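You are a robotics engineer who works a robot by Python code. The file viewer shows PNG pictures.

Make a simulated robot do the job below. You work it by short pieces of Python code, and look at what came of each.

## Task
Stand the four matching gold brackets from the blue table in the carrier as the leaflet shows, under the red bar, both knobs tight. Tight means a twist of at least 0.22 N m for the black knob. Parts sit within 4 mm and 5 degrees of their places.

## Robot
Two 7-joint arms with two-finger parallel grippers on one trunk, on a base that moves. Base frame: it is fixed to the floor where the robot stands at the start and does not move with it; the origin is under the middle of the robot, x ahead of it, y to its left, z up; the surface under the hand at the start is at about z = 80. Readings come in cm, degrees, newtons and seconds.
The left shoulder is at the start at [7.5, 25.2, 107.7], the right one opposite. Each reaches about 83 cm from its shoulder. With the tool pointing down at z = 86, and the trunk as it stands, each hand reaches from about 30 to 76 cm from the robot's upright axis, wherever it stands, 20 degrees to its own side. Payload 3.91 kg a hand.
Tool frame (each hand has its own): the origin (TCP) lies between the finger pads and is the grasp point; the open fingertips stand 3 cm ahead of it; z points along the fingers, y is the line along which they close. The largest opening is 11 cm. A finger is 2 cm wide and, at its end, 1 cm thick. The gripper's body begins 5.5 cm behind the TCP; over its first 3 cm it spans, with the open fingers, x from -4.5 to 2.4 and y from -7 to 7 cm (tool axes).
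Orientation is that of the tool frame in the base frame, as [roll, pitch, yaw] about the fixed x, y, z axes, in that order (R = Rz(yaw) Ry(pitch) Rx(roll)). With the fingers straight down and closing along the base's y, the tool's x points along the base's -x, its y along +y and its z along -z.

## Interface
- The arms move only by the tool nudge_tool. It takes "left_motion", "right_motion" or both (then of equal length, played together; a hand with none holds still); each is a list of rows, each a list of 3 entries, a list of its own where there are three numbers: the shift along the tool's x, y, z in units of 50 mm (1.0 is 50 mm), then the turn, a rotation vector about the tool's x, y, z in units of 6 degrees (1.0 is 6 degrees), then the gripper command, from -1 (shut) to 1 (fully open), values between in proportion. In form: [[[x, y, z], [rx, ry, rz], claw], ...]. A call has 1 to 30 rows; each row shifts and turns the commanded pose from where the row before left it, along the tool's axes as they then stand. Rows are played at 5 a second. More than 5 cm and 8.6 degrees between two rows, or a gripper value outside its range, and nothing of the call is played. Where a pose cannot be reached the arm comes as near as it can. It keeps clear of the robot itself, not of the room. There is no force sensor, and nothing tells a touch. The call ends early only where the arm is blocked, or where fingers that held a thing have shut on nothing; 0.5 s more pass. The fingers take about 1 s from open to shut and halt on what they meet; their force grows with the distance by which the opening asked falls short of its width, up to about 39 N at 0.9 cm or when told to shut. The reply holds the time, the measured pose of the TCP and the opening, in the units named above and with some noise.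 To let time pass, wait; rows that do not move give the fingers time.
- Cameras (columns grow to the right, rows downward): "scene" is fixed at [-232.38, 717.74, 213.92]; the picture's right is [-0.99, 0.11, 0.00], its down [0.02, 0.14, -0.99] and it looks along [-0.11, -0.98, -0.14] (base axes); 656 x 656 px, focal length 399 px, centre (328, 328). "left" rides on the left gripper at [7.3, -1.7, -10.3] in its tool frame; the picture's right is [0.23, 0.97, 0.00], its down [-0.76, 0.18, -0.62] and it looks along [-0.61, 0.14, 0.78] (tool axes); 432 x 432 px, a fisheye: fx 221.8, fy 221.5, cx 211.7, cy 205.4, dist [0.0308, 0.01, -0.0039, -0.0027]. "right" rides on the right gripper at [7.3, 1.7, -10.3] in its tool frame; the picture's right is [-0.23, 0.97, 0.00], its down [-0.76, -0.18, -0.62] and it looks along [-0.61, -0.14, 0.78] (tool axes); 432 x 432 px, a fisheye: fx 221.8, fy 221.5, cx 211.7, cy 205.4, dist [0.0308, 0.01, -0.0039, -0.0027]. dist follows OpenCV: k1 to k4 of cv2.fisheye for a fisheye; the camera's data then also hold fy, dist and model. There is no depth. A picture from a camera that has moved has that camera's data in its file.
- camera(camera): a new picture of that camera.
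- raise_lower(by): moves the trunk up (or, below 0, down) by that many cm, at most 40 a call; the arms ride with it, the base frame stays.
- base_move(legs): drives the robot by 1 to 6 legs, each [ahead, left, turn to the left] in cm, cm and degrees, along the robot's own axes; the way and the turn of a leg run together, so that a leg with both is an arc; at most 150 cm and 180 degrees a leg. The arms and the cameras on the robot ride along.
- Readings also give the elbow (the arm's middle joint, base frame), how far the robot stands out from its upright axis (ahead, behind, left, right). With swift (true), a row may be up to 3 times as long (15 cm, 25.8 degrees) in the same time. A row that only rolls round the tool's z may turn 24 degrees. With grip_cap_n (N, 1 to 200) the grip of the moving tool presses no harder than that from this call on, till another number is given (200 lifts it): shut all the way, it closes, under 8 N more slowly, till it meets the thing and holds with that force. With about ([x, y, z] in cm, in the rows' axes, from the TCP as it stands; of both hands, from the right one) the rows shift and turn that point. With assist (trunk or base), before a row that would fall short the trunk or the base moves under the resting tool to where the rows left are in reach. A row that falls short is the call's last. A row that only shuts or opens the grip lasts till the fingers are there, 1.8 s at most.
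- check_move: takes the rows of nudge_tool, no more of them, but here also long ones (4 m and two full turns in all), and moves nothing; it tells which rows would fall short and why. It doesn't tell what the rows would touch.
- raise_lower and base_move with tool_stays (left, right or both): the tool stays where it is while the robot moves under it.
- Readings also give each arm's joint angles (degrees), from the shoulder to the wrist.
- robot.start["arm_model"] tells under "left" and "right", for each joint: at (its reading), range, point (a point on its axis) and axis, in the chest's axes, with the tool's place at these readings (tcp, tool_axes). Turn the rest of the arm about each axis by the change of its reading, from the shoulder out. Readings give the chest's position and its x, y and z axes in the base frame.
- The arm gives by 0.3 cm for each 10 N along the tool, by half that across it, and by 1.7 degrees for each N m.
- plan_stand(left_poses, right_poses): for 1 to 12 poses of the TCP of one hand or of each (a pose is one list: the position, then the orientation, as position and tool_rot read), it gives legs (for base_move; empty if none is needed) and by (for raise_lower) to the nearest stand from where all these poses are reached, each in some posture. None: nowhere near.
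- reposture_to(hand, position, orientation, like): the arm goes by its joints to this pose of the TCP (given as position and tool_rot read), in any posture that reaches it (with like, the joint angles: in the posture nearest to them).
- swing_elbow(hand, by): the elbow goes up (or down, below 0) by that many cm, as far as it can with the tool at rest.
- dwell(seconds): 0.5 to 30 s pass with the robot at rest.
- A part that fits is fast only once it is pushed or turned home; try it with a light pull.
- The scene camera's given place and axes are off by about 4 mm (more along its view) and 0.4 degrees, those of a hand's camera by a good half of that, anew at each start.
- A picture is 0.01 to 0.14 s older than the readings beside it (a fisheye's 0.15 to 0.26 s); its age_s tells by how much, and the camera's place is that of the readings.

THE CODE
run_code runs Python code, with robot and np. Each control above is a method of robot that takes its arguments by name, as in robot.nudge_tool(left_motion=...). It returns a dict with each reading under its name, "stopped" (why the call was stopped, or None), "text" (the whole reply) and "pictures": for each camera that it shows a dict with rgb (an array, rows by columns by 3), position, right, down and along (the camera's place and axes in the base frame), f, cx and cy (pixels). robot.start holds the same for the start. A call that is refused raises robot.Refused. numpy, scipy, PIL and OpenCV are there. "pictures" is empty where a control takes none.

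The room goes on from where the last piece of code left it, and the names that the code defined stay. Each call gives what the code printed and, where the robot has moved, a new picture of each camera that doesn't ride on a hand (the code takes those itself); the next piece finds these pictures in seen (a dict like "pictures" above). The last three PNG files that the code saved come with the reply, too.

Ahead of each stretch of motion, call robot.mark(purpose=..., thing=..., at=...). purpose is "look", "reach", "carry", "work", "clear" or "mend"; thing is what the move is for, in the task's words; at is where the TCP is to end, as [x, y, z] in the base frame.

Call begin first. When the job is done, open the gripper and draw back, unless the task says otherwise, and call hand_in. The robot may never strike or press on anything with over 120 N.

Request:
begin()

```text
The code runs in /workdir/runs/start0.
time: 0.0
left_position: [33.06, 15.68, 108.8]
left_tool_rot: [-180.0, -0.1, 180.0]
left_grip_width: 11.01
left_joint angles: [145.7, 42.0, -74.7, 127.1, 124.4, -102.6, 91.7]
left_elbow: [31.45, 45.13, 119.44]
right_position: [41.67, -11.65, 107.37]
right_tool_rot: [179.9, 0.1, 179.7]
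right_grip_width: 10.99
right_joint angles: [129.0, 29.4, -65.0, 111.1, -72.1, 113.8, -92.8]
right_elbow: [37.18, -39.12, 113.15]
trunk travel left (down, up): [-34.1, 17.3]
robot x, y, heading: [0.34, -0.06, 0.1]
stands out: [46.8, 30.8, 52.3, 46.4]
chest position: [5.72, -0.05, 108.8]
chest axes: [[0.8543, 0.0, -0.5198], [0.0, 1.0, 0.0], [0.5198, 0.0, 0.8543]]
at 0 s; pictures: scene
```

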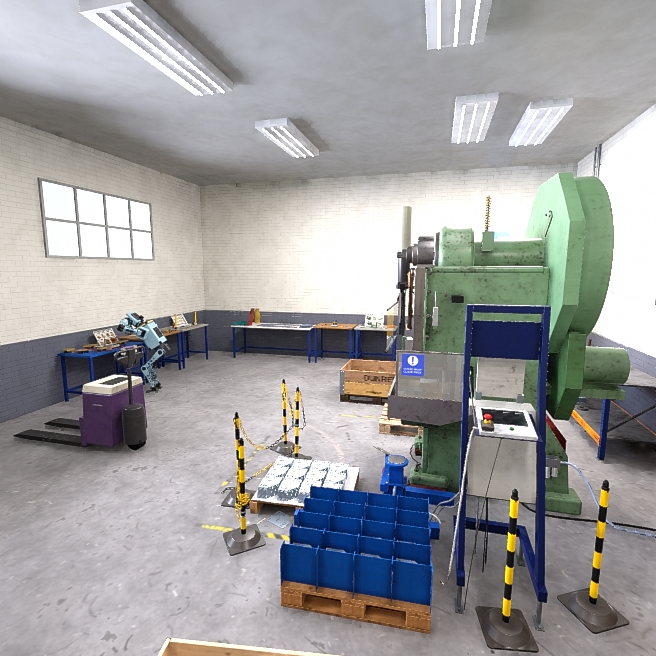

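```python
from PIL import Image
import cv2
print(robot.start.keys())
print(robot.start['arm_model'])
def save(p,name,s=2,crop=None):
    a=p['rgb']
    if crop: a=a[crop[1]:crop[3],crop[0]:crop[2]]
    Image.fromarray(a).resize((int(a.shape[1]*s),int(a.shape[0]*s)),Image.LANCZOS).save(name)
S=robot.start['pictures']['scene']
save(S,'s.png',6,(40,290,220,420))
L0=robot.camera(camera='left');R0=robot.camera(camera='right')
print(L0['text'])
L0=L0['pictures']['left'];R0=R0['pictures']['right']
print({k:v for k,v in L0.items() if k!='rgb'})
save(L0,'l.png',2);save(R0,'r.png',2)
```

```text
dict_keys(['stopped', 'text', 'time', 'left_position', 'left_tool_rot', 'left_grip_width', 'left_joint angles', 'left_elbow', 'right_position', 'right_tool_rot', 'right_grip_width', 'right_joint angles', 'right_elbow', 'trunk travel left (down, up)', 'robot x, y, heading', 'stands out', 'chest position', 'chest axes', 'pictures', 'arm_model'])
{'left': {'at': [145.72, 41.96, -74.66, 127.11, 124.41, -102.6, 91.66], 'range': [[-66.0, 170.0], [-23.0, 147.0], [-147.0, 147.0], [2.0, 144.0], [-164.0, 164.0], [-115.0, 115.0], [-172.0, 172.0]], 'point': [[2.0, 18.2, 0.0], [2.0, 25.2, 0.0], [6.18, 31.87, 6.13], [16.37, 45.3, 22.49], [16.29, 36.01, 26.9], [13.42, 15.64, 30.51], [16.27, 15.63, 25.81]], 'axis': [[0.0, -1.0, 0.0], [-0.8263, 0.0, 0.5632], [-0.4189, -0.6686, -0.6145], [0.8965, -0.1967, -0.3971], [0.1374, 0.9753, -0.1729], [-0.8541, 0.0283, -0.5193], [-0.5195, 0.0009, 0.8545]], 'slides': [False, False, False, False, False, False, False], 'tcp': [23.29, 15.62, 14.28], 'tool_axes': [[-0.8545, -0.0006, -0.5195], [0.0, 1.0, -0.0011], [0.5195, -0.0009, -0.8545]]}, 'right': {'at': [129.01, 29.4, -65.04, 111.08, -72.08, 113.76, -92.84], 'range': [[-66.0, 170.0], [-23.0, 147.0], [-147.0, 147.0],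 [2.0, 144.0], [-164.0, 164.0], [-115.0, 115.0], [-172.0, 172.0]], 'point': [[2.0, -18.2, 0.0], [2.0, -25.2, 0.0], [8.76, -30.1, 5.48], [24.77, -39.17, 20.07], [25.09, -30.71, 25.9], [21.57, -11.62, 33.63], [24.42, -11.62, 28.93]], 'axis': [[0.0, -1.0, 0.0], [0.6294, 0.0, -0.777], [0.677, -0.4908, 0.5484], [-0.7316, -0.3677, 0.5741], [-0.1688, 0.9136, 0.37], [-0.8536, 0.0522, -0.5183], [0.519, 0.001, -0.8547]], 'slides': [False, False, False, False, False, False, False], 'tcp': [31.43, -11.6, 17.39], 'tool_axes': [[-0.8547, 0.0026, -0.519], [0.0017, 1.0, 0.0022], [0.519, 0.001, -0.8547]]}}
taken
{'position': array([ 25.8 ,  14.01, 119.28]), 'right': array([-0.2268,  0.9739, -0.0012]), 'down': array([0.7621, 0.1782, 0.6224]), 'along': array([ 0.6065,  0.1402, -0.7827]), 'f': 221.8, 'cx': 211.7, 'cy': 205.4, 'fy': 221.5, 'dist': array([ 0.0308,  0.01  , -0.0039, -0.0027]), 'model': 'fisheye', 'age_s': 0.231}
at 0 s; pictures: s.png, l.png, r.png
```

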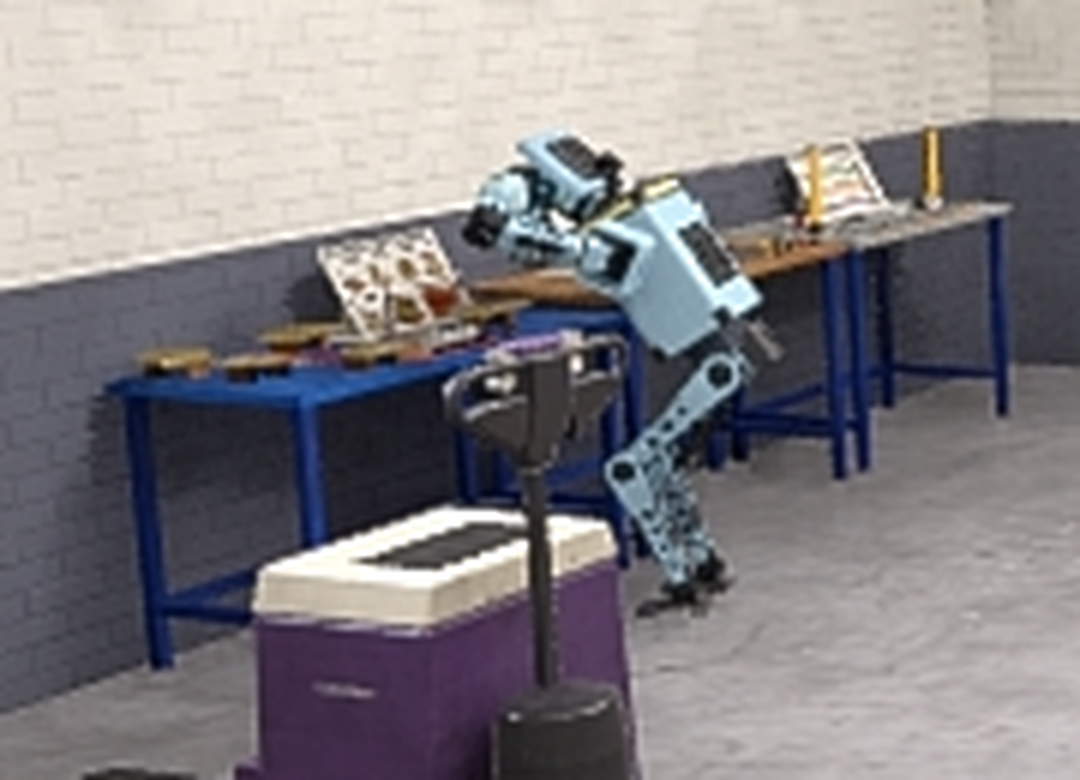

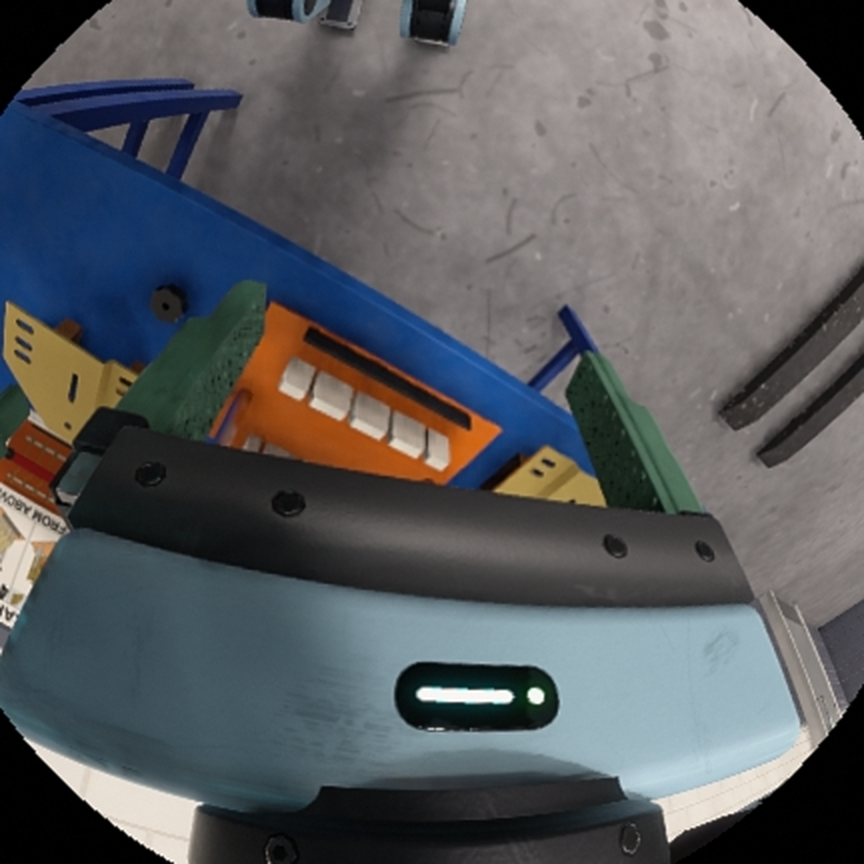

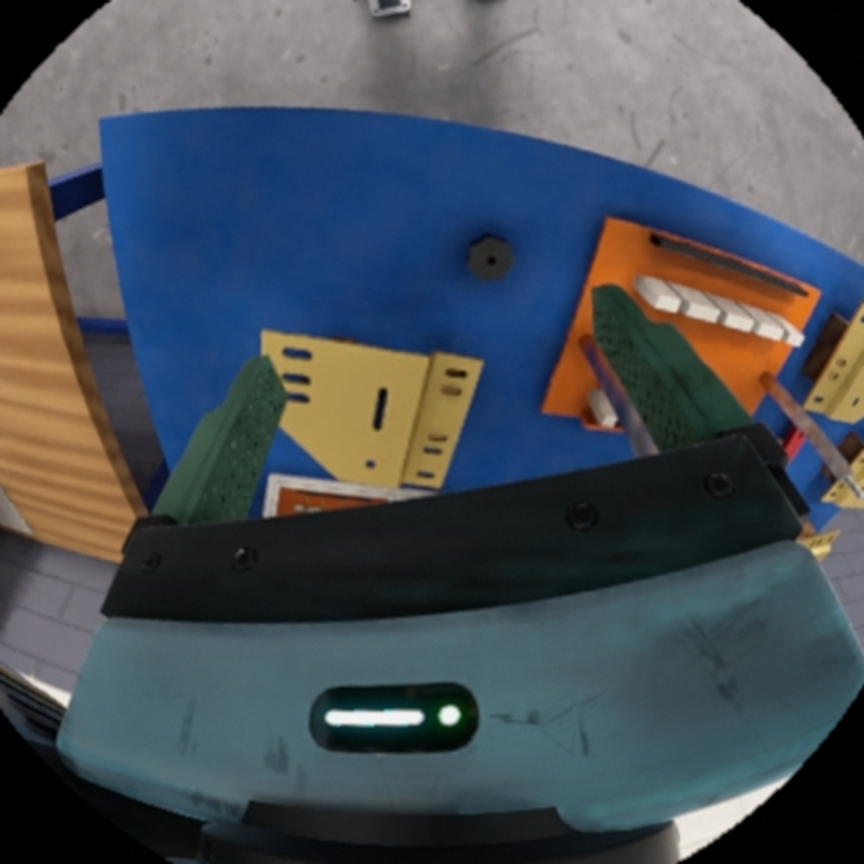

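```python
from scipy.spatial.transform import Rotation as Rot, Slerp
from PIL import ImageDraw
np.set_printoptions(precision=2,suppress=True,linewidth=150)
def camR(p): 
    M=np.stack([p['right'],p['down'],p['along']],1)
    u,s,vt=np.linalg.svd(M); return u@vt
def proj(p,P):
    P=np.asarray(P,float); c=(P-p['position'])@camR(p)
    if p.get('model')=='fisheye':
        r=np.hypot(c[...,0],c[...,1])+1e-12; th=np.arctan2(r,c[...,2]); k=p['dist']
        td=th*(1+k[0]*th**2+k[1]*th**4+k[2]*th**6+k[3]*th**8)
        td=np.where(th>1.45,10,td)
        return np.stack([p['cx']+p['f']*td*c[...,0]/r,p['cy']+p['fy']*td*c[...,1]/r],-1)
    return np.stack([p['cx']+p['f']*c[...,0]/c[...,2],p['cy']+p['f']*c[...,1]/c[...,2]],-1)
def ray(p,uv):
    uv=np.asarray(uv,float)
    if p.get('model')=='fisheye':
        x=(uv[...,0]-p['cx'])/p['f'];y=(uv[...,1]-p['cy'])/p['fy'];td=np.hypot(x,y)+1e-12;th=td.copy();k=p['dist']
        for i in range(20): th=td/(1+k[0]*th**2+k[1]*th**4+k[2]*th**6+k[3]*th**8)
        c=np.stack([np.sin(th)*x/td,np.sin(th)*y/td,np.cos(th)],-1)
    else:
        c=np.stack([(uv[...,0]-p['cx'])/p['f'],(uv[...,1]-p['cy'])/p['f'],np.ones(uv.shape[:-1])],-1);c/=np.linalg.norm(c,axis=-1,keepdims=True)
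    return c@camR(p).T
def onz(p,uv,z):
    d=ray(p,uv);t=(z-p['position'][2])/d[...,2];return p['position']+d*t[...,None]
def tri(obs):
    A=np.zeros((3,3));b=np.zeros(3)
    for p,uv in obs:
        d=ray(p,uv);M=np.eye(3)-np.outer(d,d);A+=M;b+=M@p['position']
    X=np.linalg.solve(A,b);return X,[np.round(proj(p,X)-uv,1) for p,uv in obs]
def plan(p,z,xr,yr,s=12,name=None,grid=5):
    # up=+x, left=+y
    H=int((xr[1]-xr[0])*s);W=int((yr[1]-yr[0])*s)
    X,Y=np.meshgrid(xr[1]-np.arange(H)/s,yr[1]-np.arange(W)/s,indexing='ij')
    uv=proj(p,np.stack([X,Y,np.full_like(X,z)],-1)).astype(np.float32)
    im=Image.fromarray(cv2.remap(p['rgb'],uv[...,0],uv[...,1],cv2.INTER_CUBIC))
    d=ImageDraw.Draw(im,'RGBA')
    if grid:
        for x in np.arange(np.ceil(xr[0]/grid)*grid,xr[1],grid):
            d.line([(0,(xr[1]-x)*s),(W,(xr[1]-x)*s)],fill=(255,255,255,60));d.text((2,(xr[1]-x)*s),'%g'%x,fill=(255,255,255))
        for y in np.arange(np.ceil(yr[0]/grid)*grid,yr[1],grid):
            d.line([((yr[1]-y)*s,0),((yr[1]-y)*s,H)],fill=(255,255,255,60));d.text(((yr[1]-y)*s+2,2),'%g'%y,fill=(255,255,255))
    if name: im.save(name)
    return im
plan(L0,80,(15,75),(-50,60),10,'l.png');plan(R0,80,(15,75),(-50,60),10,'r.png')
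for uv in [(145,360),(210,355),(255,365),(300,333),(370,350),(490,315),(105,385),(305,400),(625,312),(365,342),(470,305)]:
    print(uv,onz(S,(40+uv[0]/6,290+uv[1]/6),80),onz(S,(40+uv[0]/6,290+uv[1]/6),83))
```

```text
(145, 360) [142.25  -3.14  80.  ] [133.86  13.01  83.  ]
(210, 355) [127.52  -8.93  80.  ] [119.46   7.35  83.  ]
(255, 365) [107.33   8.15  80.  ] [99.72 24.05 83.  ]
(300, 333) [118.03 -42.72  80.  ] [110.18 -25.68  83.  ]
(370, 350) [ 84.83 -11.7   80.  ] [77.72  4.64 83.  ]
(490, 315) [ 72.88 -68.77  80.  ] [ 66.04 -51.15  83.  ]
(105, 385) [134.32  32.86  80.  ] [126.11  48.2   83.  ]
(305, 400) [71.12 59.47 80.  ] [64.32 74.22 83.  ]
(625, 312) [ 32.21 -69.59  80.  ] [ 26.28 -51.96  83.  ]
(365, 342) [ 91.87 -25.06  80.  ] [84.6  -8.42 83.  ]
(470, 305) [ 86.6  -88.83  80.  ] [ 79.46 -70.76  83.  ]
at 0 s; pictures: l.png, r.png
```

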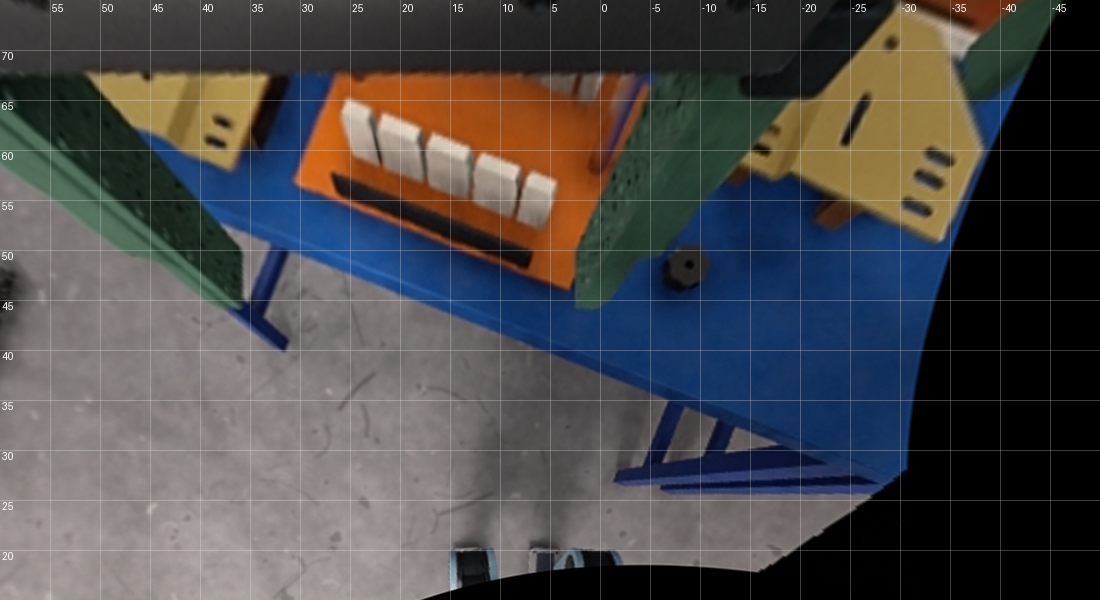

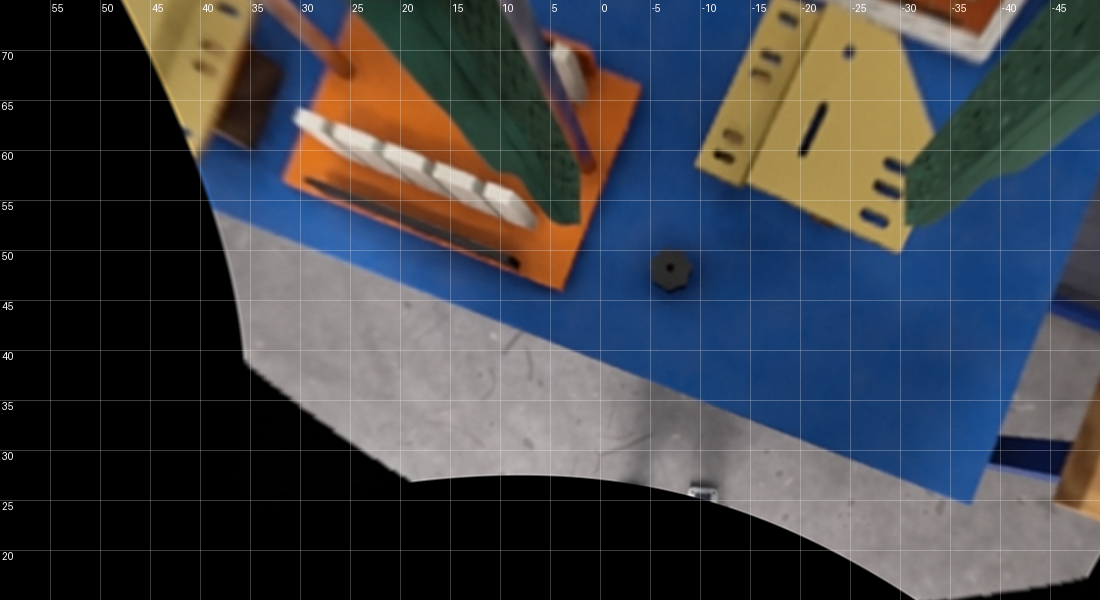

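```python
ST=dict(robot.start)
def upd(r):
    for k,v in r.items():
        if k not in('pictures',): ST[k]=v
    return r
def pose(h): return np.array(ST[h+'_position'],float),Rot.from_euler('xyz',ST[h+'_tool_rot'],degrees=True)
def Rz(a): return Rot.from_euler('z',a,degrees=True)
def Ry(a): return Rot.from_euler('y',a,degrees=True)
def Rx(a): return Rot.from_euler('x',a,degrees=True)
DOWN=Rot.from_matrix(np.diag([-1.,1,-1]))
GR={'left':1.0,'right':1.0}
def g(w): return float(np.clip(w/5.5-1,-1,1))
def dense(h,wps,start=None,blend=0):
    p,R=start if start is not None else pose(h); c=GR[h]
    P=[p];Q=[R.as_quat()];C=[c]
    for w in wps:
        p1=np.array(w[0],float) if w[0] is not None else p; R1=w[1] if w[1] is not None else R; c1=w[2] if len(w)>2 and w[2] is not None else c
        n=max(2,int(max(np.linalg.norm(p1-p)/0.1,np.degrees((R.inv()*R1).magnitude())/0.18)))
        t=np.arange(1,n+1)/n
        P+=list(p+(p1-p)*t[:,None]);Q+=list((R*Rot.from_rotvec((R.inv()*R1).as_rotvec()*t[:,None])).as_quat());C+=list(c+(c1-c)*t)
        p,R,c=p1,R1,c1
    P=np.array(P);Q=np.array(Q);C=np.array(C)
    for i in range(1,len(Q)):
        if Q[i]@Q[i-1]<0:Q[i]*=-1
    if blend:
        k=int(blend/0.1);P2=P.copy();Q2=Q.copy()
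        for i in range(len(P)):
            m=min(k,i,len(P)-1-i);P2[i]=P[i-m:i+m+1].mean(0);Q2[i]=Q[i-m:i+m+1].mean(0)
        P,Q=P2,Q2
    return P,Rot.from_quat(Q),C
def cost(D,v,w):
    P,Q,C=D
    return np.r_[0,np.cumsum(np.maximum(np.linalg.norm(np.diff(P,axis=0),axis=1)/v,np.degrees((Q[:-1].inv()*Q[1:]).magnitude())/w)+1e-9)]
def prof(n):
    w=np.ones(n)
    if n>=4: w[0]=.55;w[-1]=.45
    if n>=7: w[-2]=.8
    return np.r_[0,np.cumsum(w)]
def nrows(c):
    n=1
    while prof(n)[-1]<c[-1]: n+=1
    return n
def torows(D,c,n):
    P,Q,C=D;s=prof(n);s=s/s[-1]*c[-1]
    idx=np.clip(np.round(np.interp(s,c,np.arange(len(c)))).astype(int),0,len(c)-1);rows=[]
    for a,b in zip(idx[:-1],idx[1:]):
        rows.append([(Q[a].inv().apply(P[b]-P[a])/5).tolist(),(np.degrees((Q[a].inv()*Q[b]).as_rotvec())/6).tolist(),float(np.clip(C[b],-1,1))])
    return rows
def mk(left=None,right=None,v=4,w=8,blend=0):
    D={h:dense(h,x,blend=blend) for h,x in(('left',left),('right',right)) if x}
    c={h:cost(D[h],v,w) for h in D};n=max(nrows(c[h]) for h in D)
    return {h+'_motion':torows(D[h],c[h],n) for h in D}
def show(hs=('left','right')):
    for h in hs: print(h,ST[h+'_position'],ST[h+'_tool_rot'],'w',ST[h+'_grip_width'],'q',ST[h+'_joint angles'],'el',ST[h+'_elbow'])
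    print('t',ST['time'],'base',ST['robot x, y, heading'],'chest',ST['chest position'],'stopped',ST['stopped'])
def play(M,quiet=False,**kw):
    n=len(list(M.values())[0])
    for i in range(0,n,30):
        r=upd(robot.nudge_tool(**{k:x[i:i+30] for k,x in M.items()},**kw))
        for k,x in M.items(): GR[k[:-7]]=x[i:i+30][-1][2]
        if r['stopped']: print(r['text']);break
    if not quiet: show([k[:-7] for k in M])
    return r
def go(left=None,right=None,v=4,w=8,blend=0,**kw): return play(mk(left,right,v,w,blend),**kw)
def chk(left=None,right=None,v=4,w=8,blend=0):
    M=mk(left,right,v,w,blend)
    while len(list(M.values())[0])>30:
        v*=1.2;w*=1.2;M=mk(left,right,v,w,blend)
    print(robot.check_move(**M)['text'])
PICS=[]
def cam(h):
    p=robot.camera(camera=h)['pictures'][h];p['hand']=h
    if h!='scene': p['pose']=pose(h)
    PICS.append(p);return p
def view(p,target,fov=60,size=900,name=None,up=(0,0,1)):
    a=np.array(target,float)-p['position'];a/=np.linalg.norm(a);r=np.cross(a,up);r/=np.linalg.norm(r);d=np.cross(a,r)
    f=size/2/np.tan(np.radians(fov/2));U,V=np.meshgrid(np.arange(size)-size/2,np.arange(size)-size/2)
    uv=proj(p,p['position']+a*f+U[...,None]*r+V[...,None]*d).astype(np.float32)
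    q=dict(position=p['position'],right=r,down=d,along=a,f=f,cx=size/2,cy=size/2,rgb=cv2.remap(p['rgb'],uv[...,0],uv[...,1],cv2.INTER_CUBIC))
    if name: Image.fromarray(q['rgb']).save(name)
    return q
wl=[((48,30,126),Rz(8)*Ry(-32)*DOWN)];wr=[((54,-17,120),Rz(-15)*Ry(-35)*DOWN)]
chk(wl,wr)
```

```text
every row is in reach
at 0 s; pictures: scene
```

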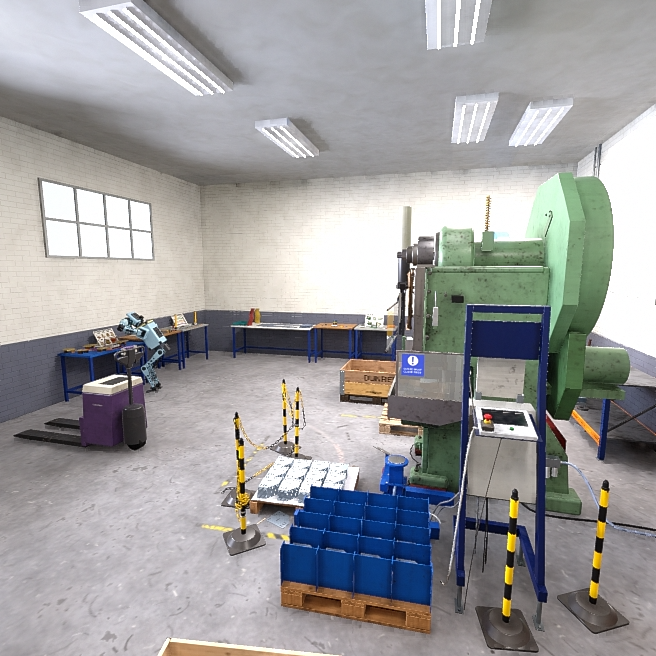

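```python
robot.mark(purpose='look',thing='leaflet and gold brackets',at=[54,-17,120])
go(wl,wr)
L1=cam('left');R1=cam('right')
a=view(L1,(85,40,80),110,1000,'l.png');b=view(R1,(85,-20,82),100,1000,'r.png')
Image.fromarray(np.hstack([L1['rgb'][::-1,::-1],R1['rgb'][::-1,::-1]])).resize((1728,864),Image.LANCZOS).save('raw.png')
```

```text
left [47.81, 29.96, 126.05] [-179.8, 32.0, -171.7] w 11.01 q [155.6, 49.7, -70.1, 99.2, 92.4, -114.4, 56.6] el [26.47, 48.79, 122.01]
right [54.03, -16.81, 119.9] [-179.8, 35.0, 165.2] w 10.99 q [153.4, 32.0, -82.4, 97.1, -94.6, 104.5, -103.4] el [32.41, -40.54, 123.68]
t 2.1 base [0.34, -0.06, 0.1] chest [5.74, 0.06, 108.69] stopped None
at 2 s; pictures: scene, l.png, r.png, raw.png
```

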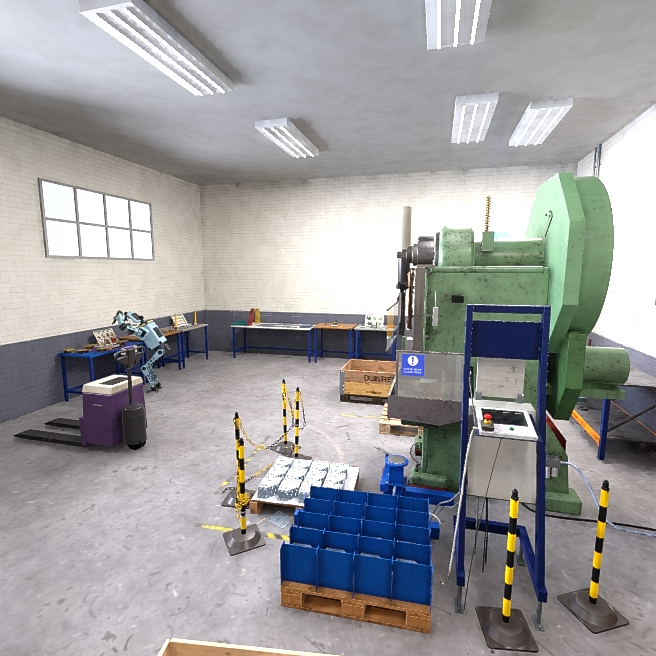

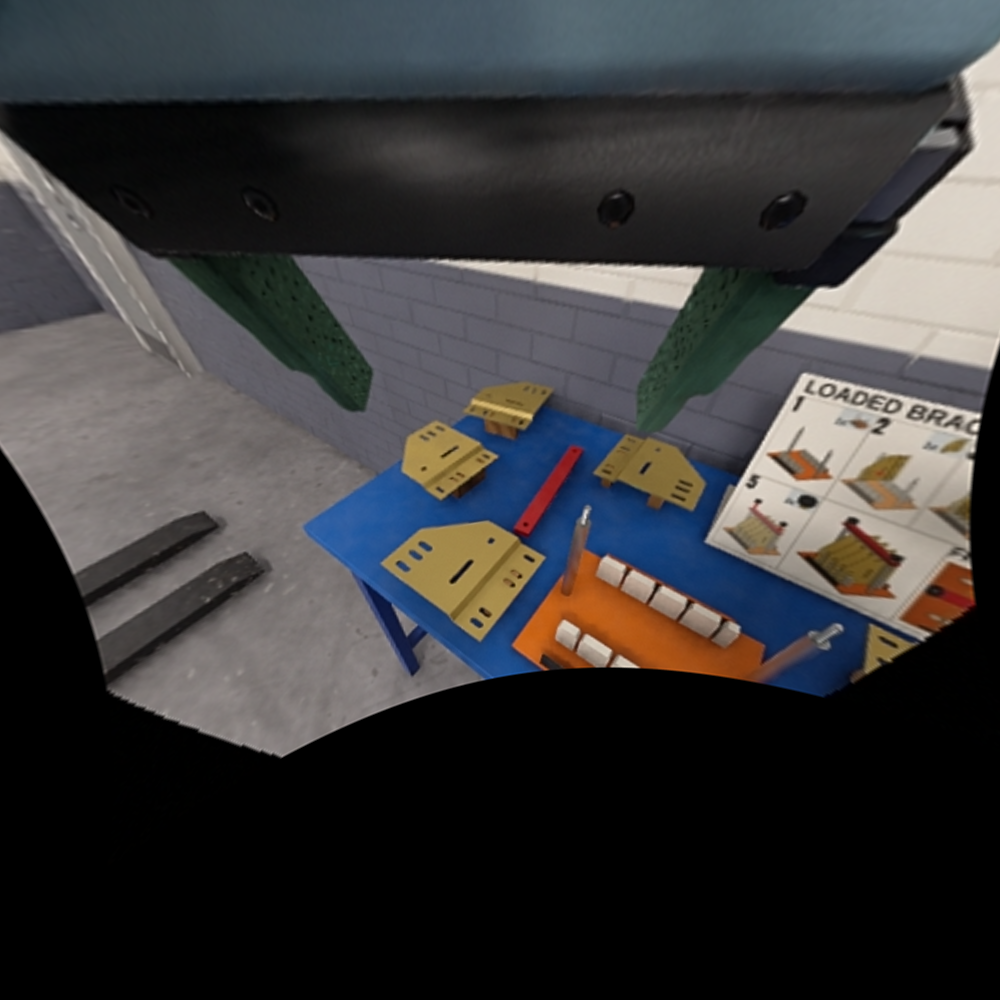

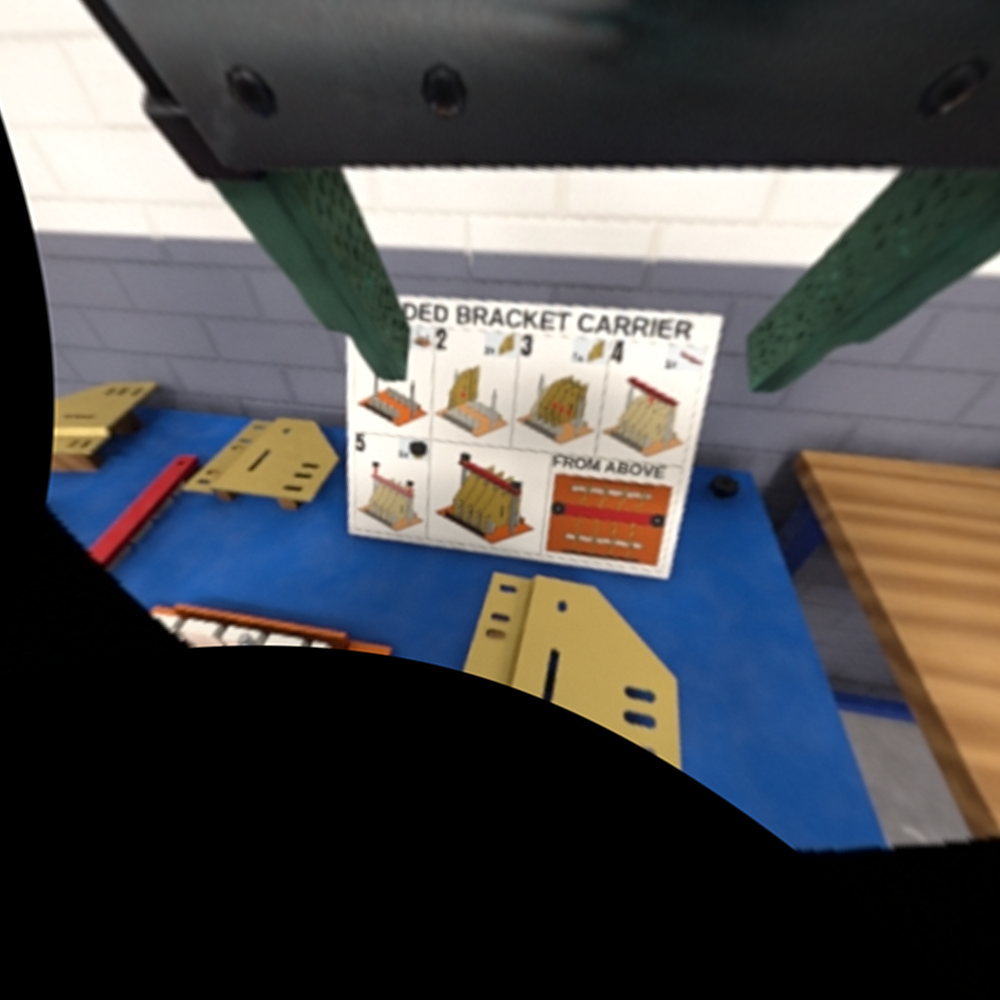

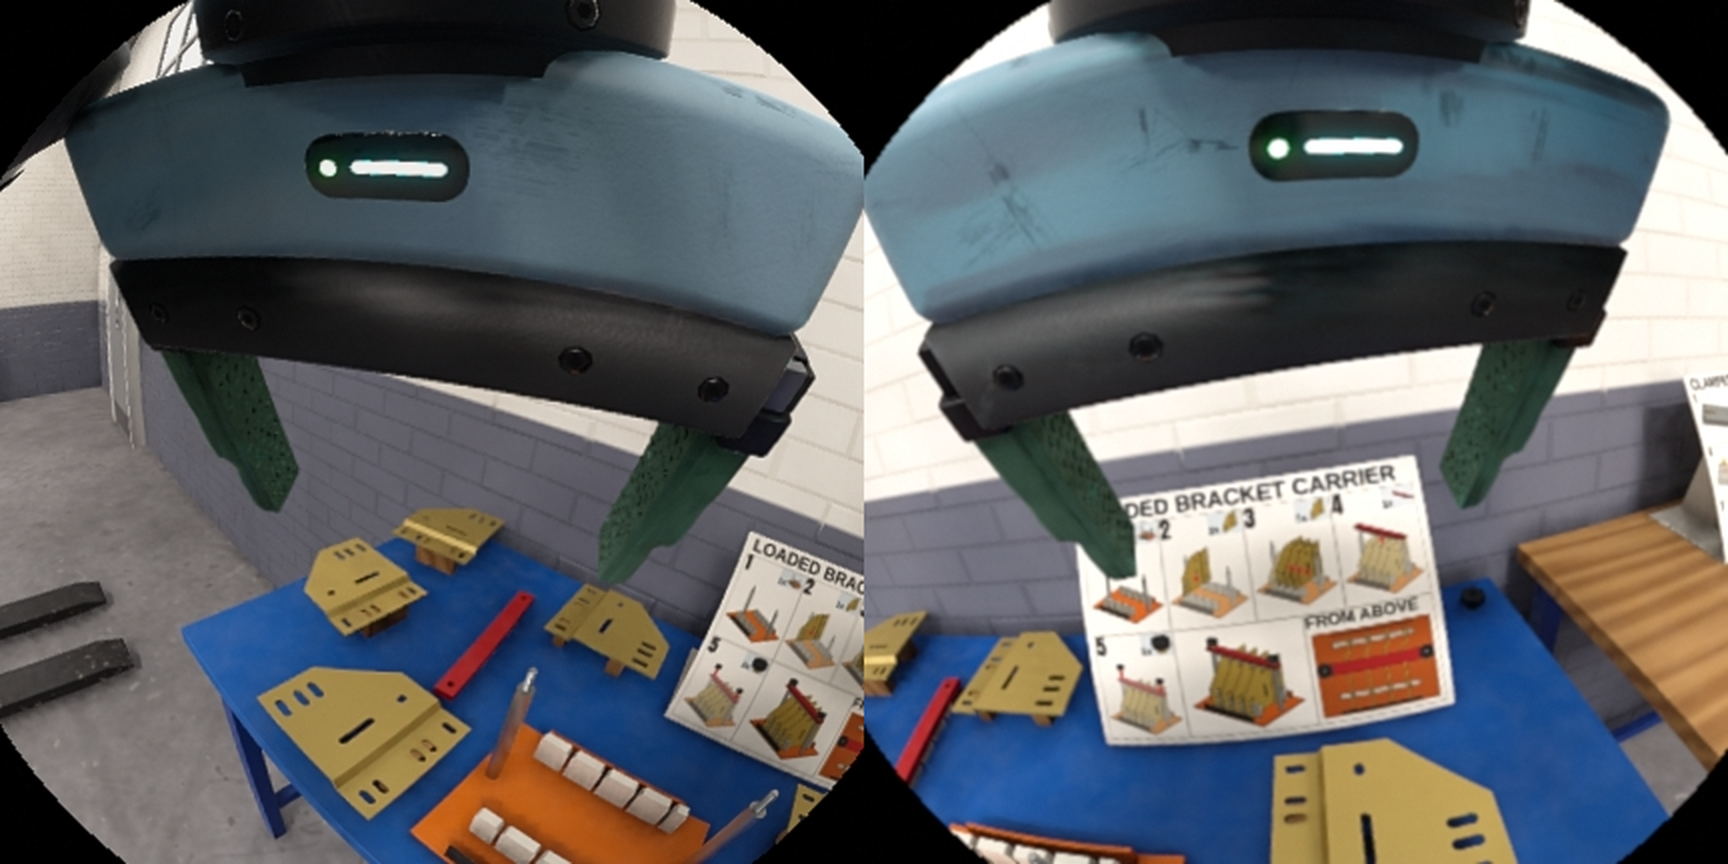

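```python
def camavg(h,n=6):
    ps=[robot.camera(camera=h)['pictures'][h] for i in range(n)]
    p=dict(ps[-1]);p['rgb']=np.clip(np.mean([q['rgb'].astype(float) for q in ps],0)+.5,0,255).astype(np.uint8)
    for k in('position','right','down','along'): p[k]=np.mean([q[k] for q in ps],0)
    p['hand']=h;p['pose']=pose(h);p['sd']=np.std([q['position'] for q in ps],0);PICS.append(p);return p
L1=camavg('left');R1=camavg('right');print(L1['sd'])
def sharp(p,a=1.2,s=1.0):
    q=dict(p);f=p['rgb'].astype(np.float32);q['rgb']=np.clip(f+a*(f-cv2.GaussianBlur(f,(0,0),s)),0,255).astype(np.uint8);return q
t=R1['position']+ray(b,(520,440))*50
view(sharp(R1),t,52,1400,'r.png')
plan(sharp(L1,.6),84,(50,135),(-15,75),13,'l.png');plan(R1,84,(45,135),(-70,50),10,'r2.png')
```

```text
[0. 0. 0.]
at 2 s; pictures: r.png, l.png, r2.png
```

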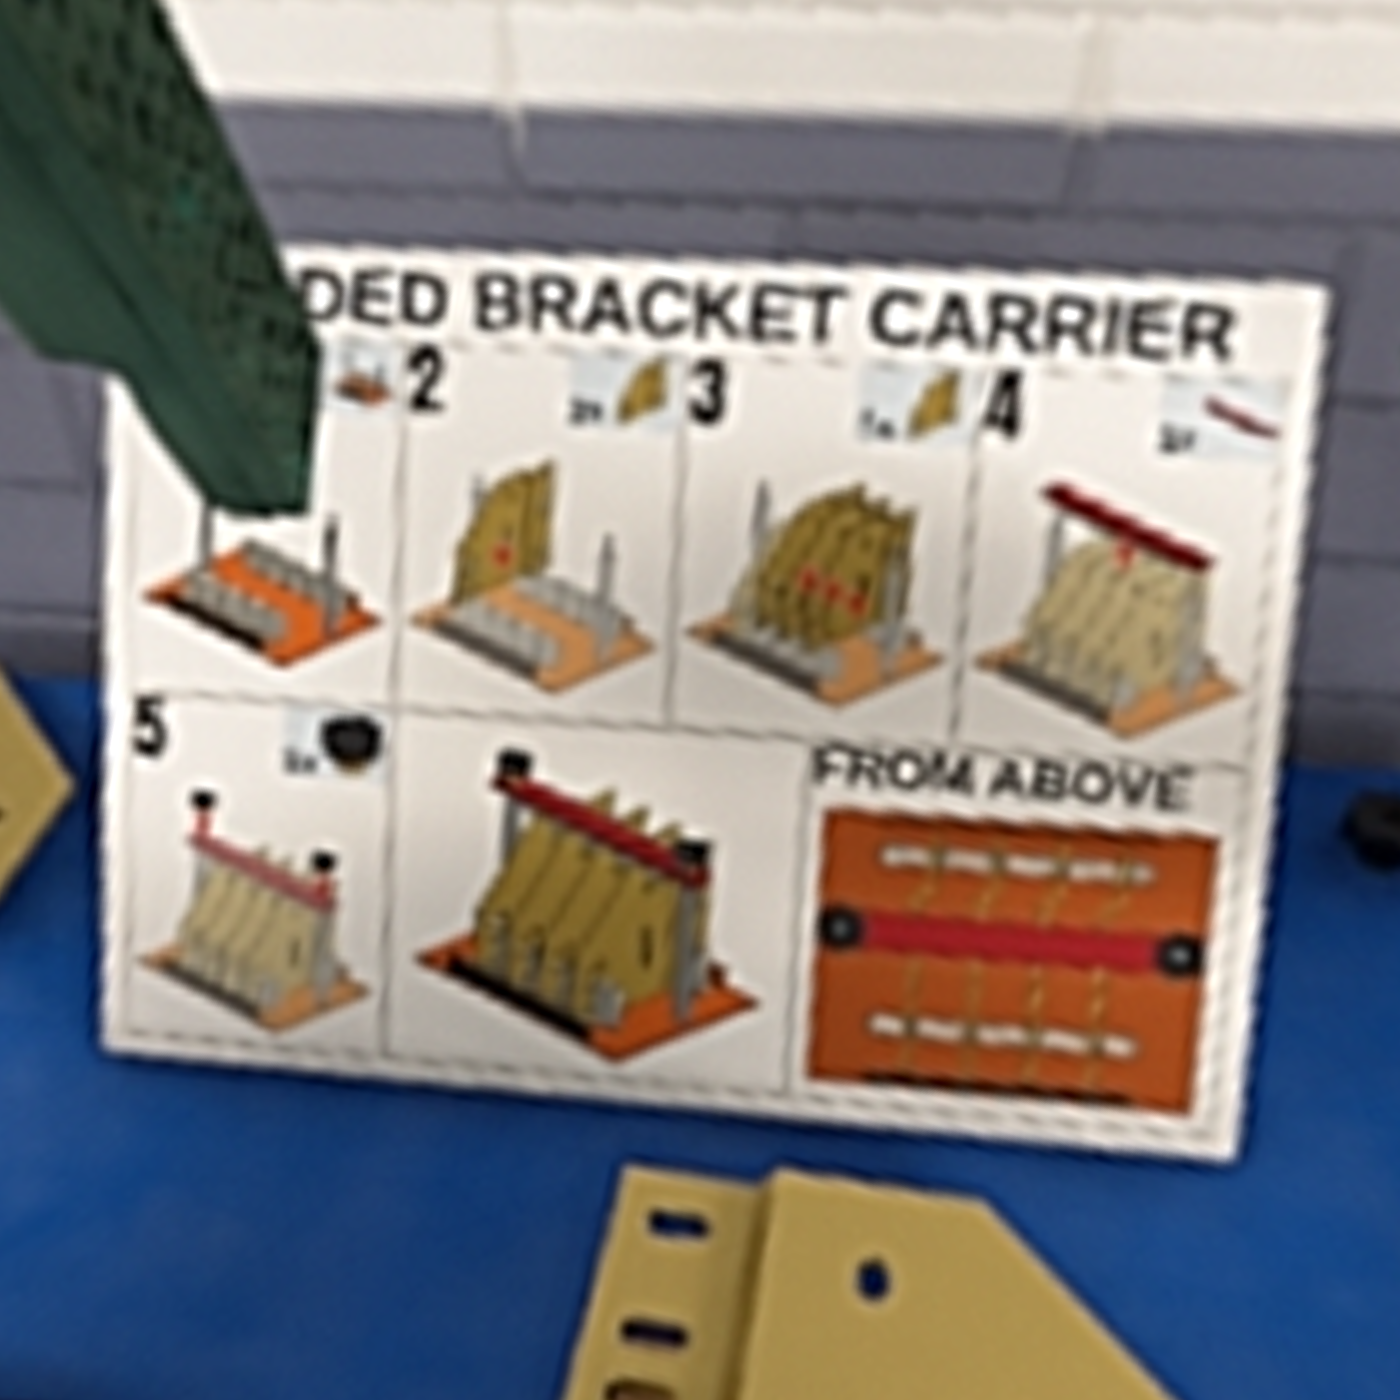

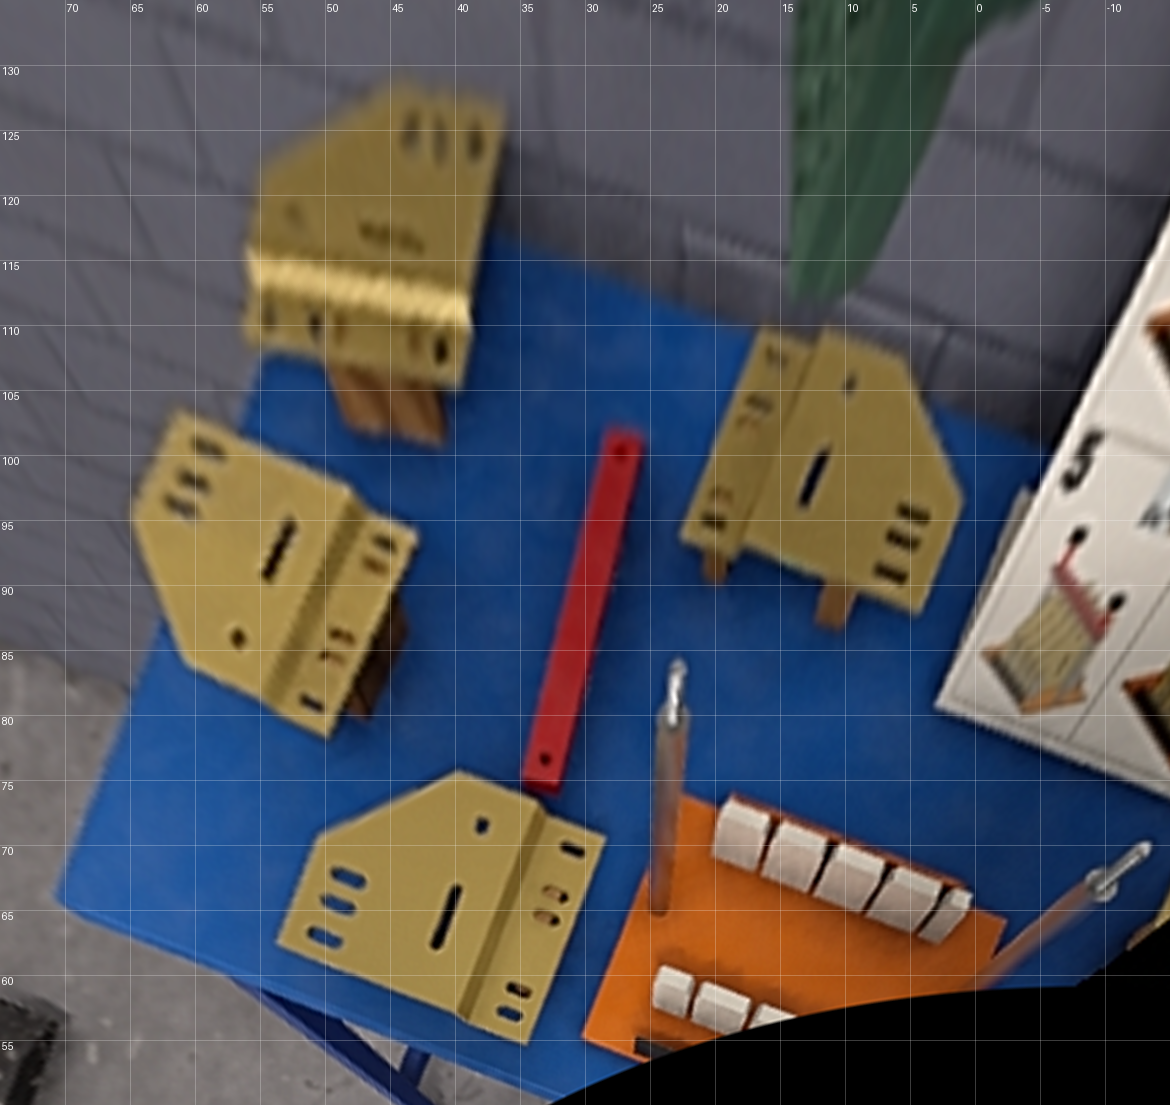

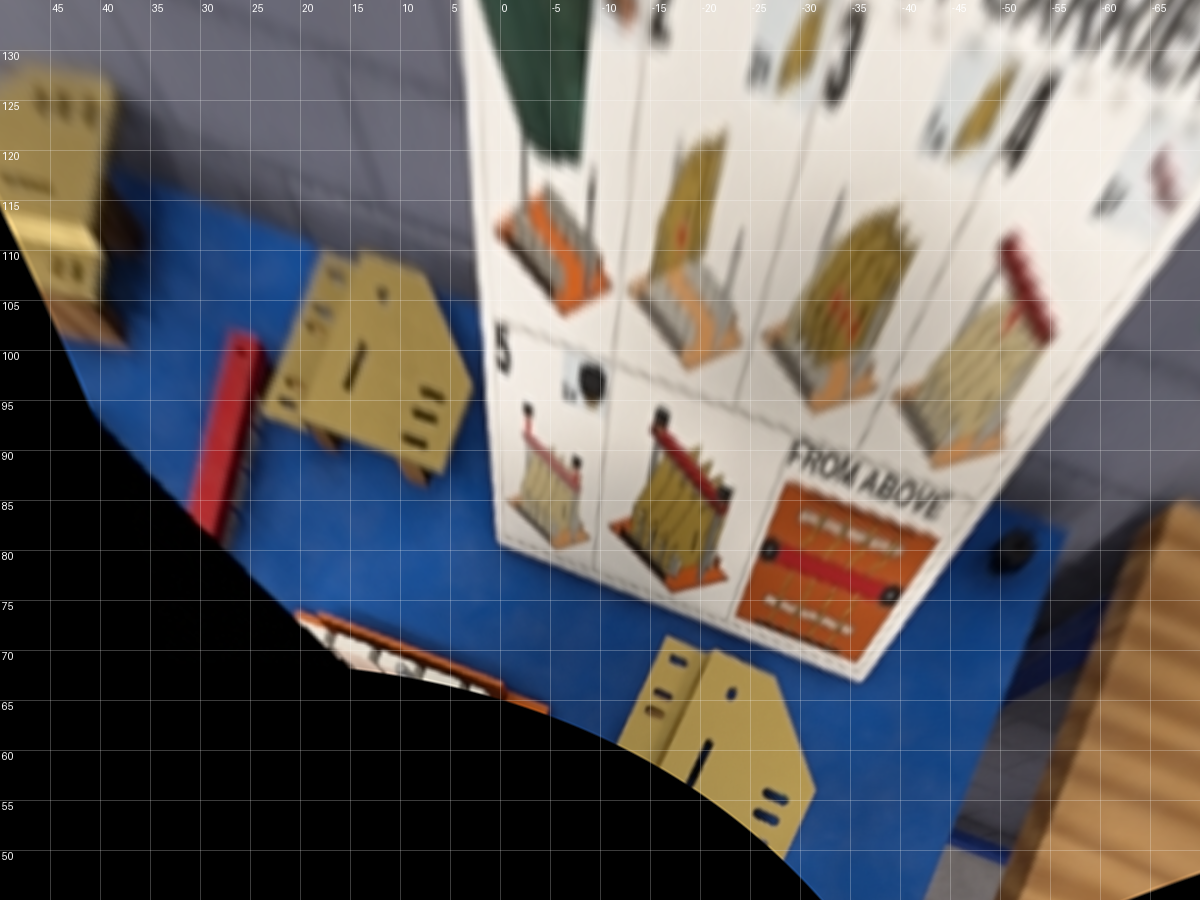

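```python
L0['hand']='left';R0['hand']='right'
L0['pose']=(np.array(robot.start['left_position']),Rot.from_euler('xyz',robot.start['left_tool_rot'],degrees=True))
R0['pose']=(np.array(robot.start['right_position']),Rot.from_euler('xyz',robot.start['right_tool_rot'],degrees=True))
def zoom(p,box,s=8,name=None,pts=None,lines=None,step=10,sh=0.6):
    x0,y0,x1,y1=box;a=(sharp(p,sh) if sh else p)['rgb'][y0:y1,x0:x1]
    im=Image.fromarray(a).resize(((x1-x0)*s,(y1-y0)*s),Image.BICUBIC);d=ImageDraw.Draw(im,'RGBA')
    f=lambda u,v:((u-x0+.5)*s,(v-y0+.5)*s)
    if step:
        for x in range((x0//step+1)*step,x1,step): d.line([f(x,y0),f(x,y1)],fill=(255,255,255,45));d.text((f(x,y0)[0]+2,2),str(x),fill=(0,255,255))
        for y in range((y0//step+1)*step,y1,step): d.line([f(x0,y),f(x1,y)],fill=(255,255,255,45));d.text((2,f(x0,y)[1]),str(y),fill=(0,255,255))
    for P in (lines or []):
        P=np.array(P,float);Q=np.concatenate([np.linspace(a,b,12) for a,b in zip(P[:-1],P[1:])]);d.line([f(*q) for q in proj(p,Q)],fill=(0,255,0,200))
    for P in (pts if pts is not None else []):
        u,v=f(*proj(p,P));d.ellipse([u-2,v-2,u+2,v+2],fill=(255,0,255))
    if name: im.save(name)
    return im
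def T2W(p,P): return p['pose'][0]+p['pose'][1].apply(P)
ln=[T2W(L1,[(2.4,-7,-5.5),(2.4,7,-5.5),(2.4,7,-8.5),(2.4,-7,-8.5),(2.4,-7,-5.5)])]+[T2W(L1,[(1,s*5.5,-5.5),(1,s*5.5,3),(-1,s*5.5,3),(-1,s*5.5,-5.5)]) for s in(1,-1)]
zoom(L1,(0,0,432,432),3,'l.png',lines=ln,pts=T2W(L1,[(2.4,y,-5.5) for y in range(-7,8)]),step=50)
zoom(L1,(80,10,320,190),6,'l2.png')
zoom(R0,(110,90,432,290),5,'r.png')
```

```text
at 2 s; pictures: l.png, l2.png, r.png
```

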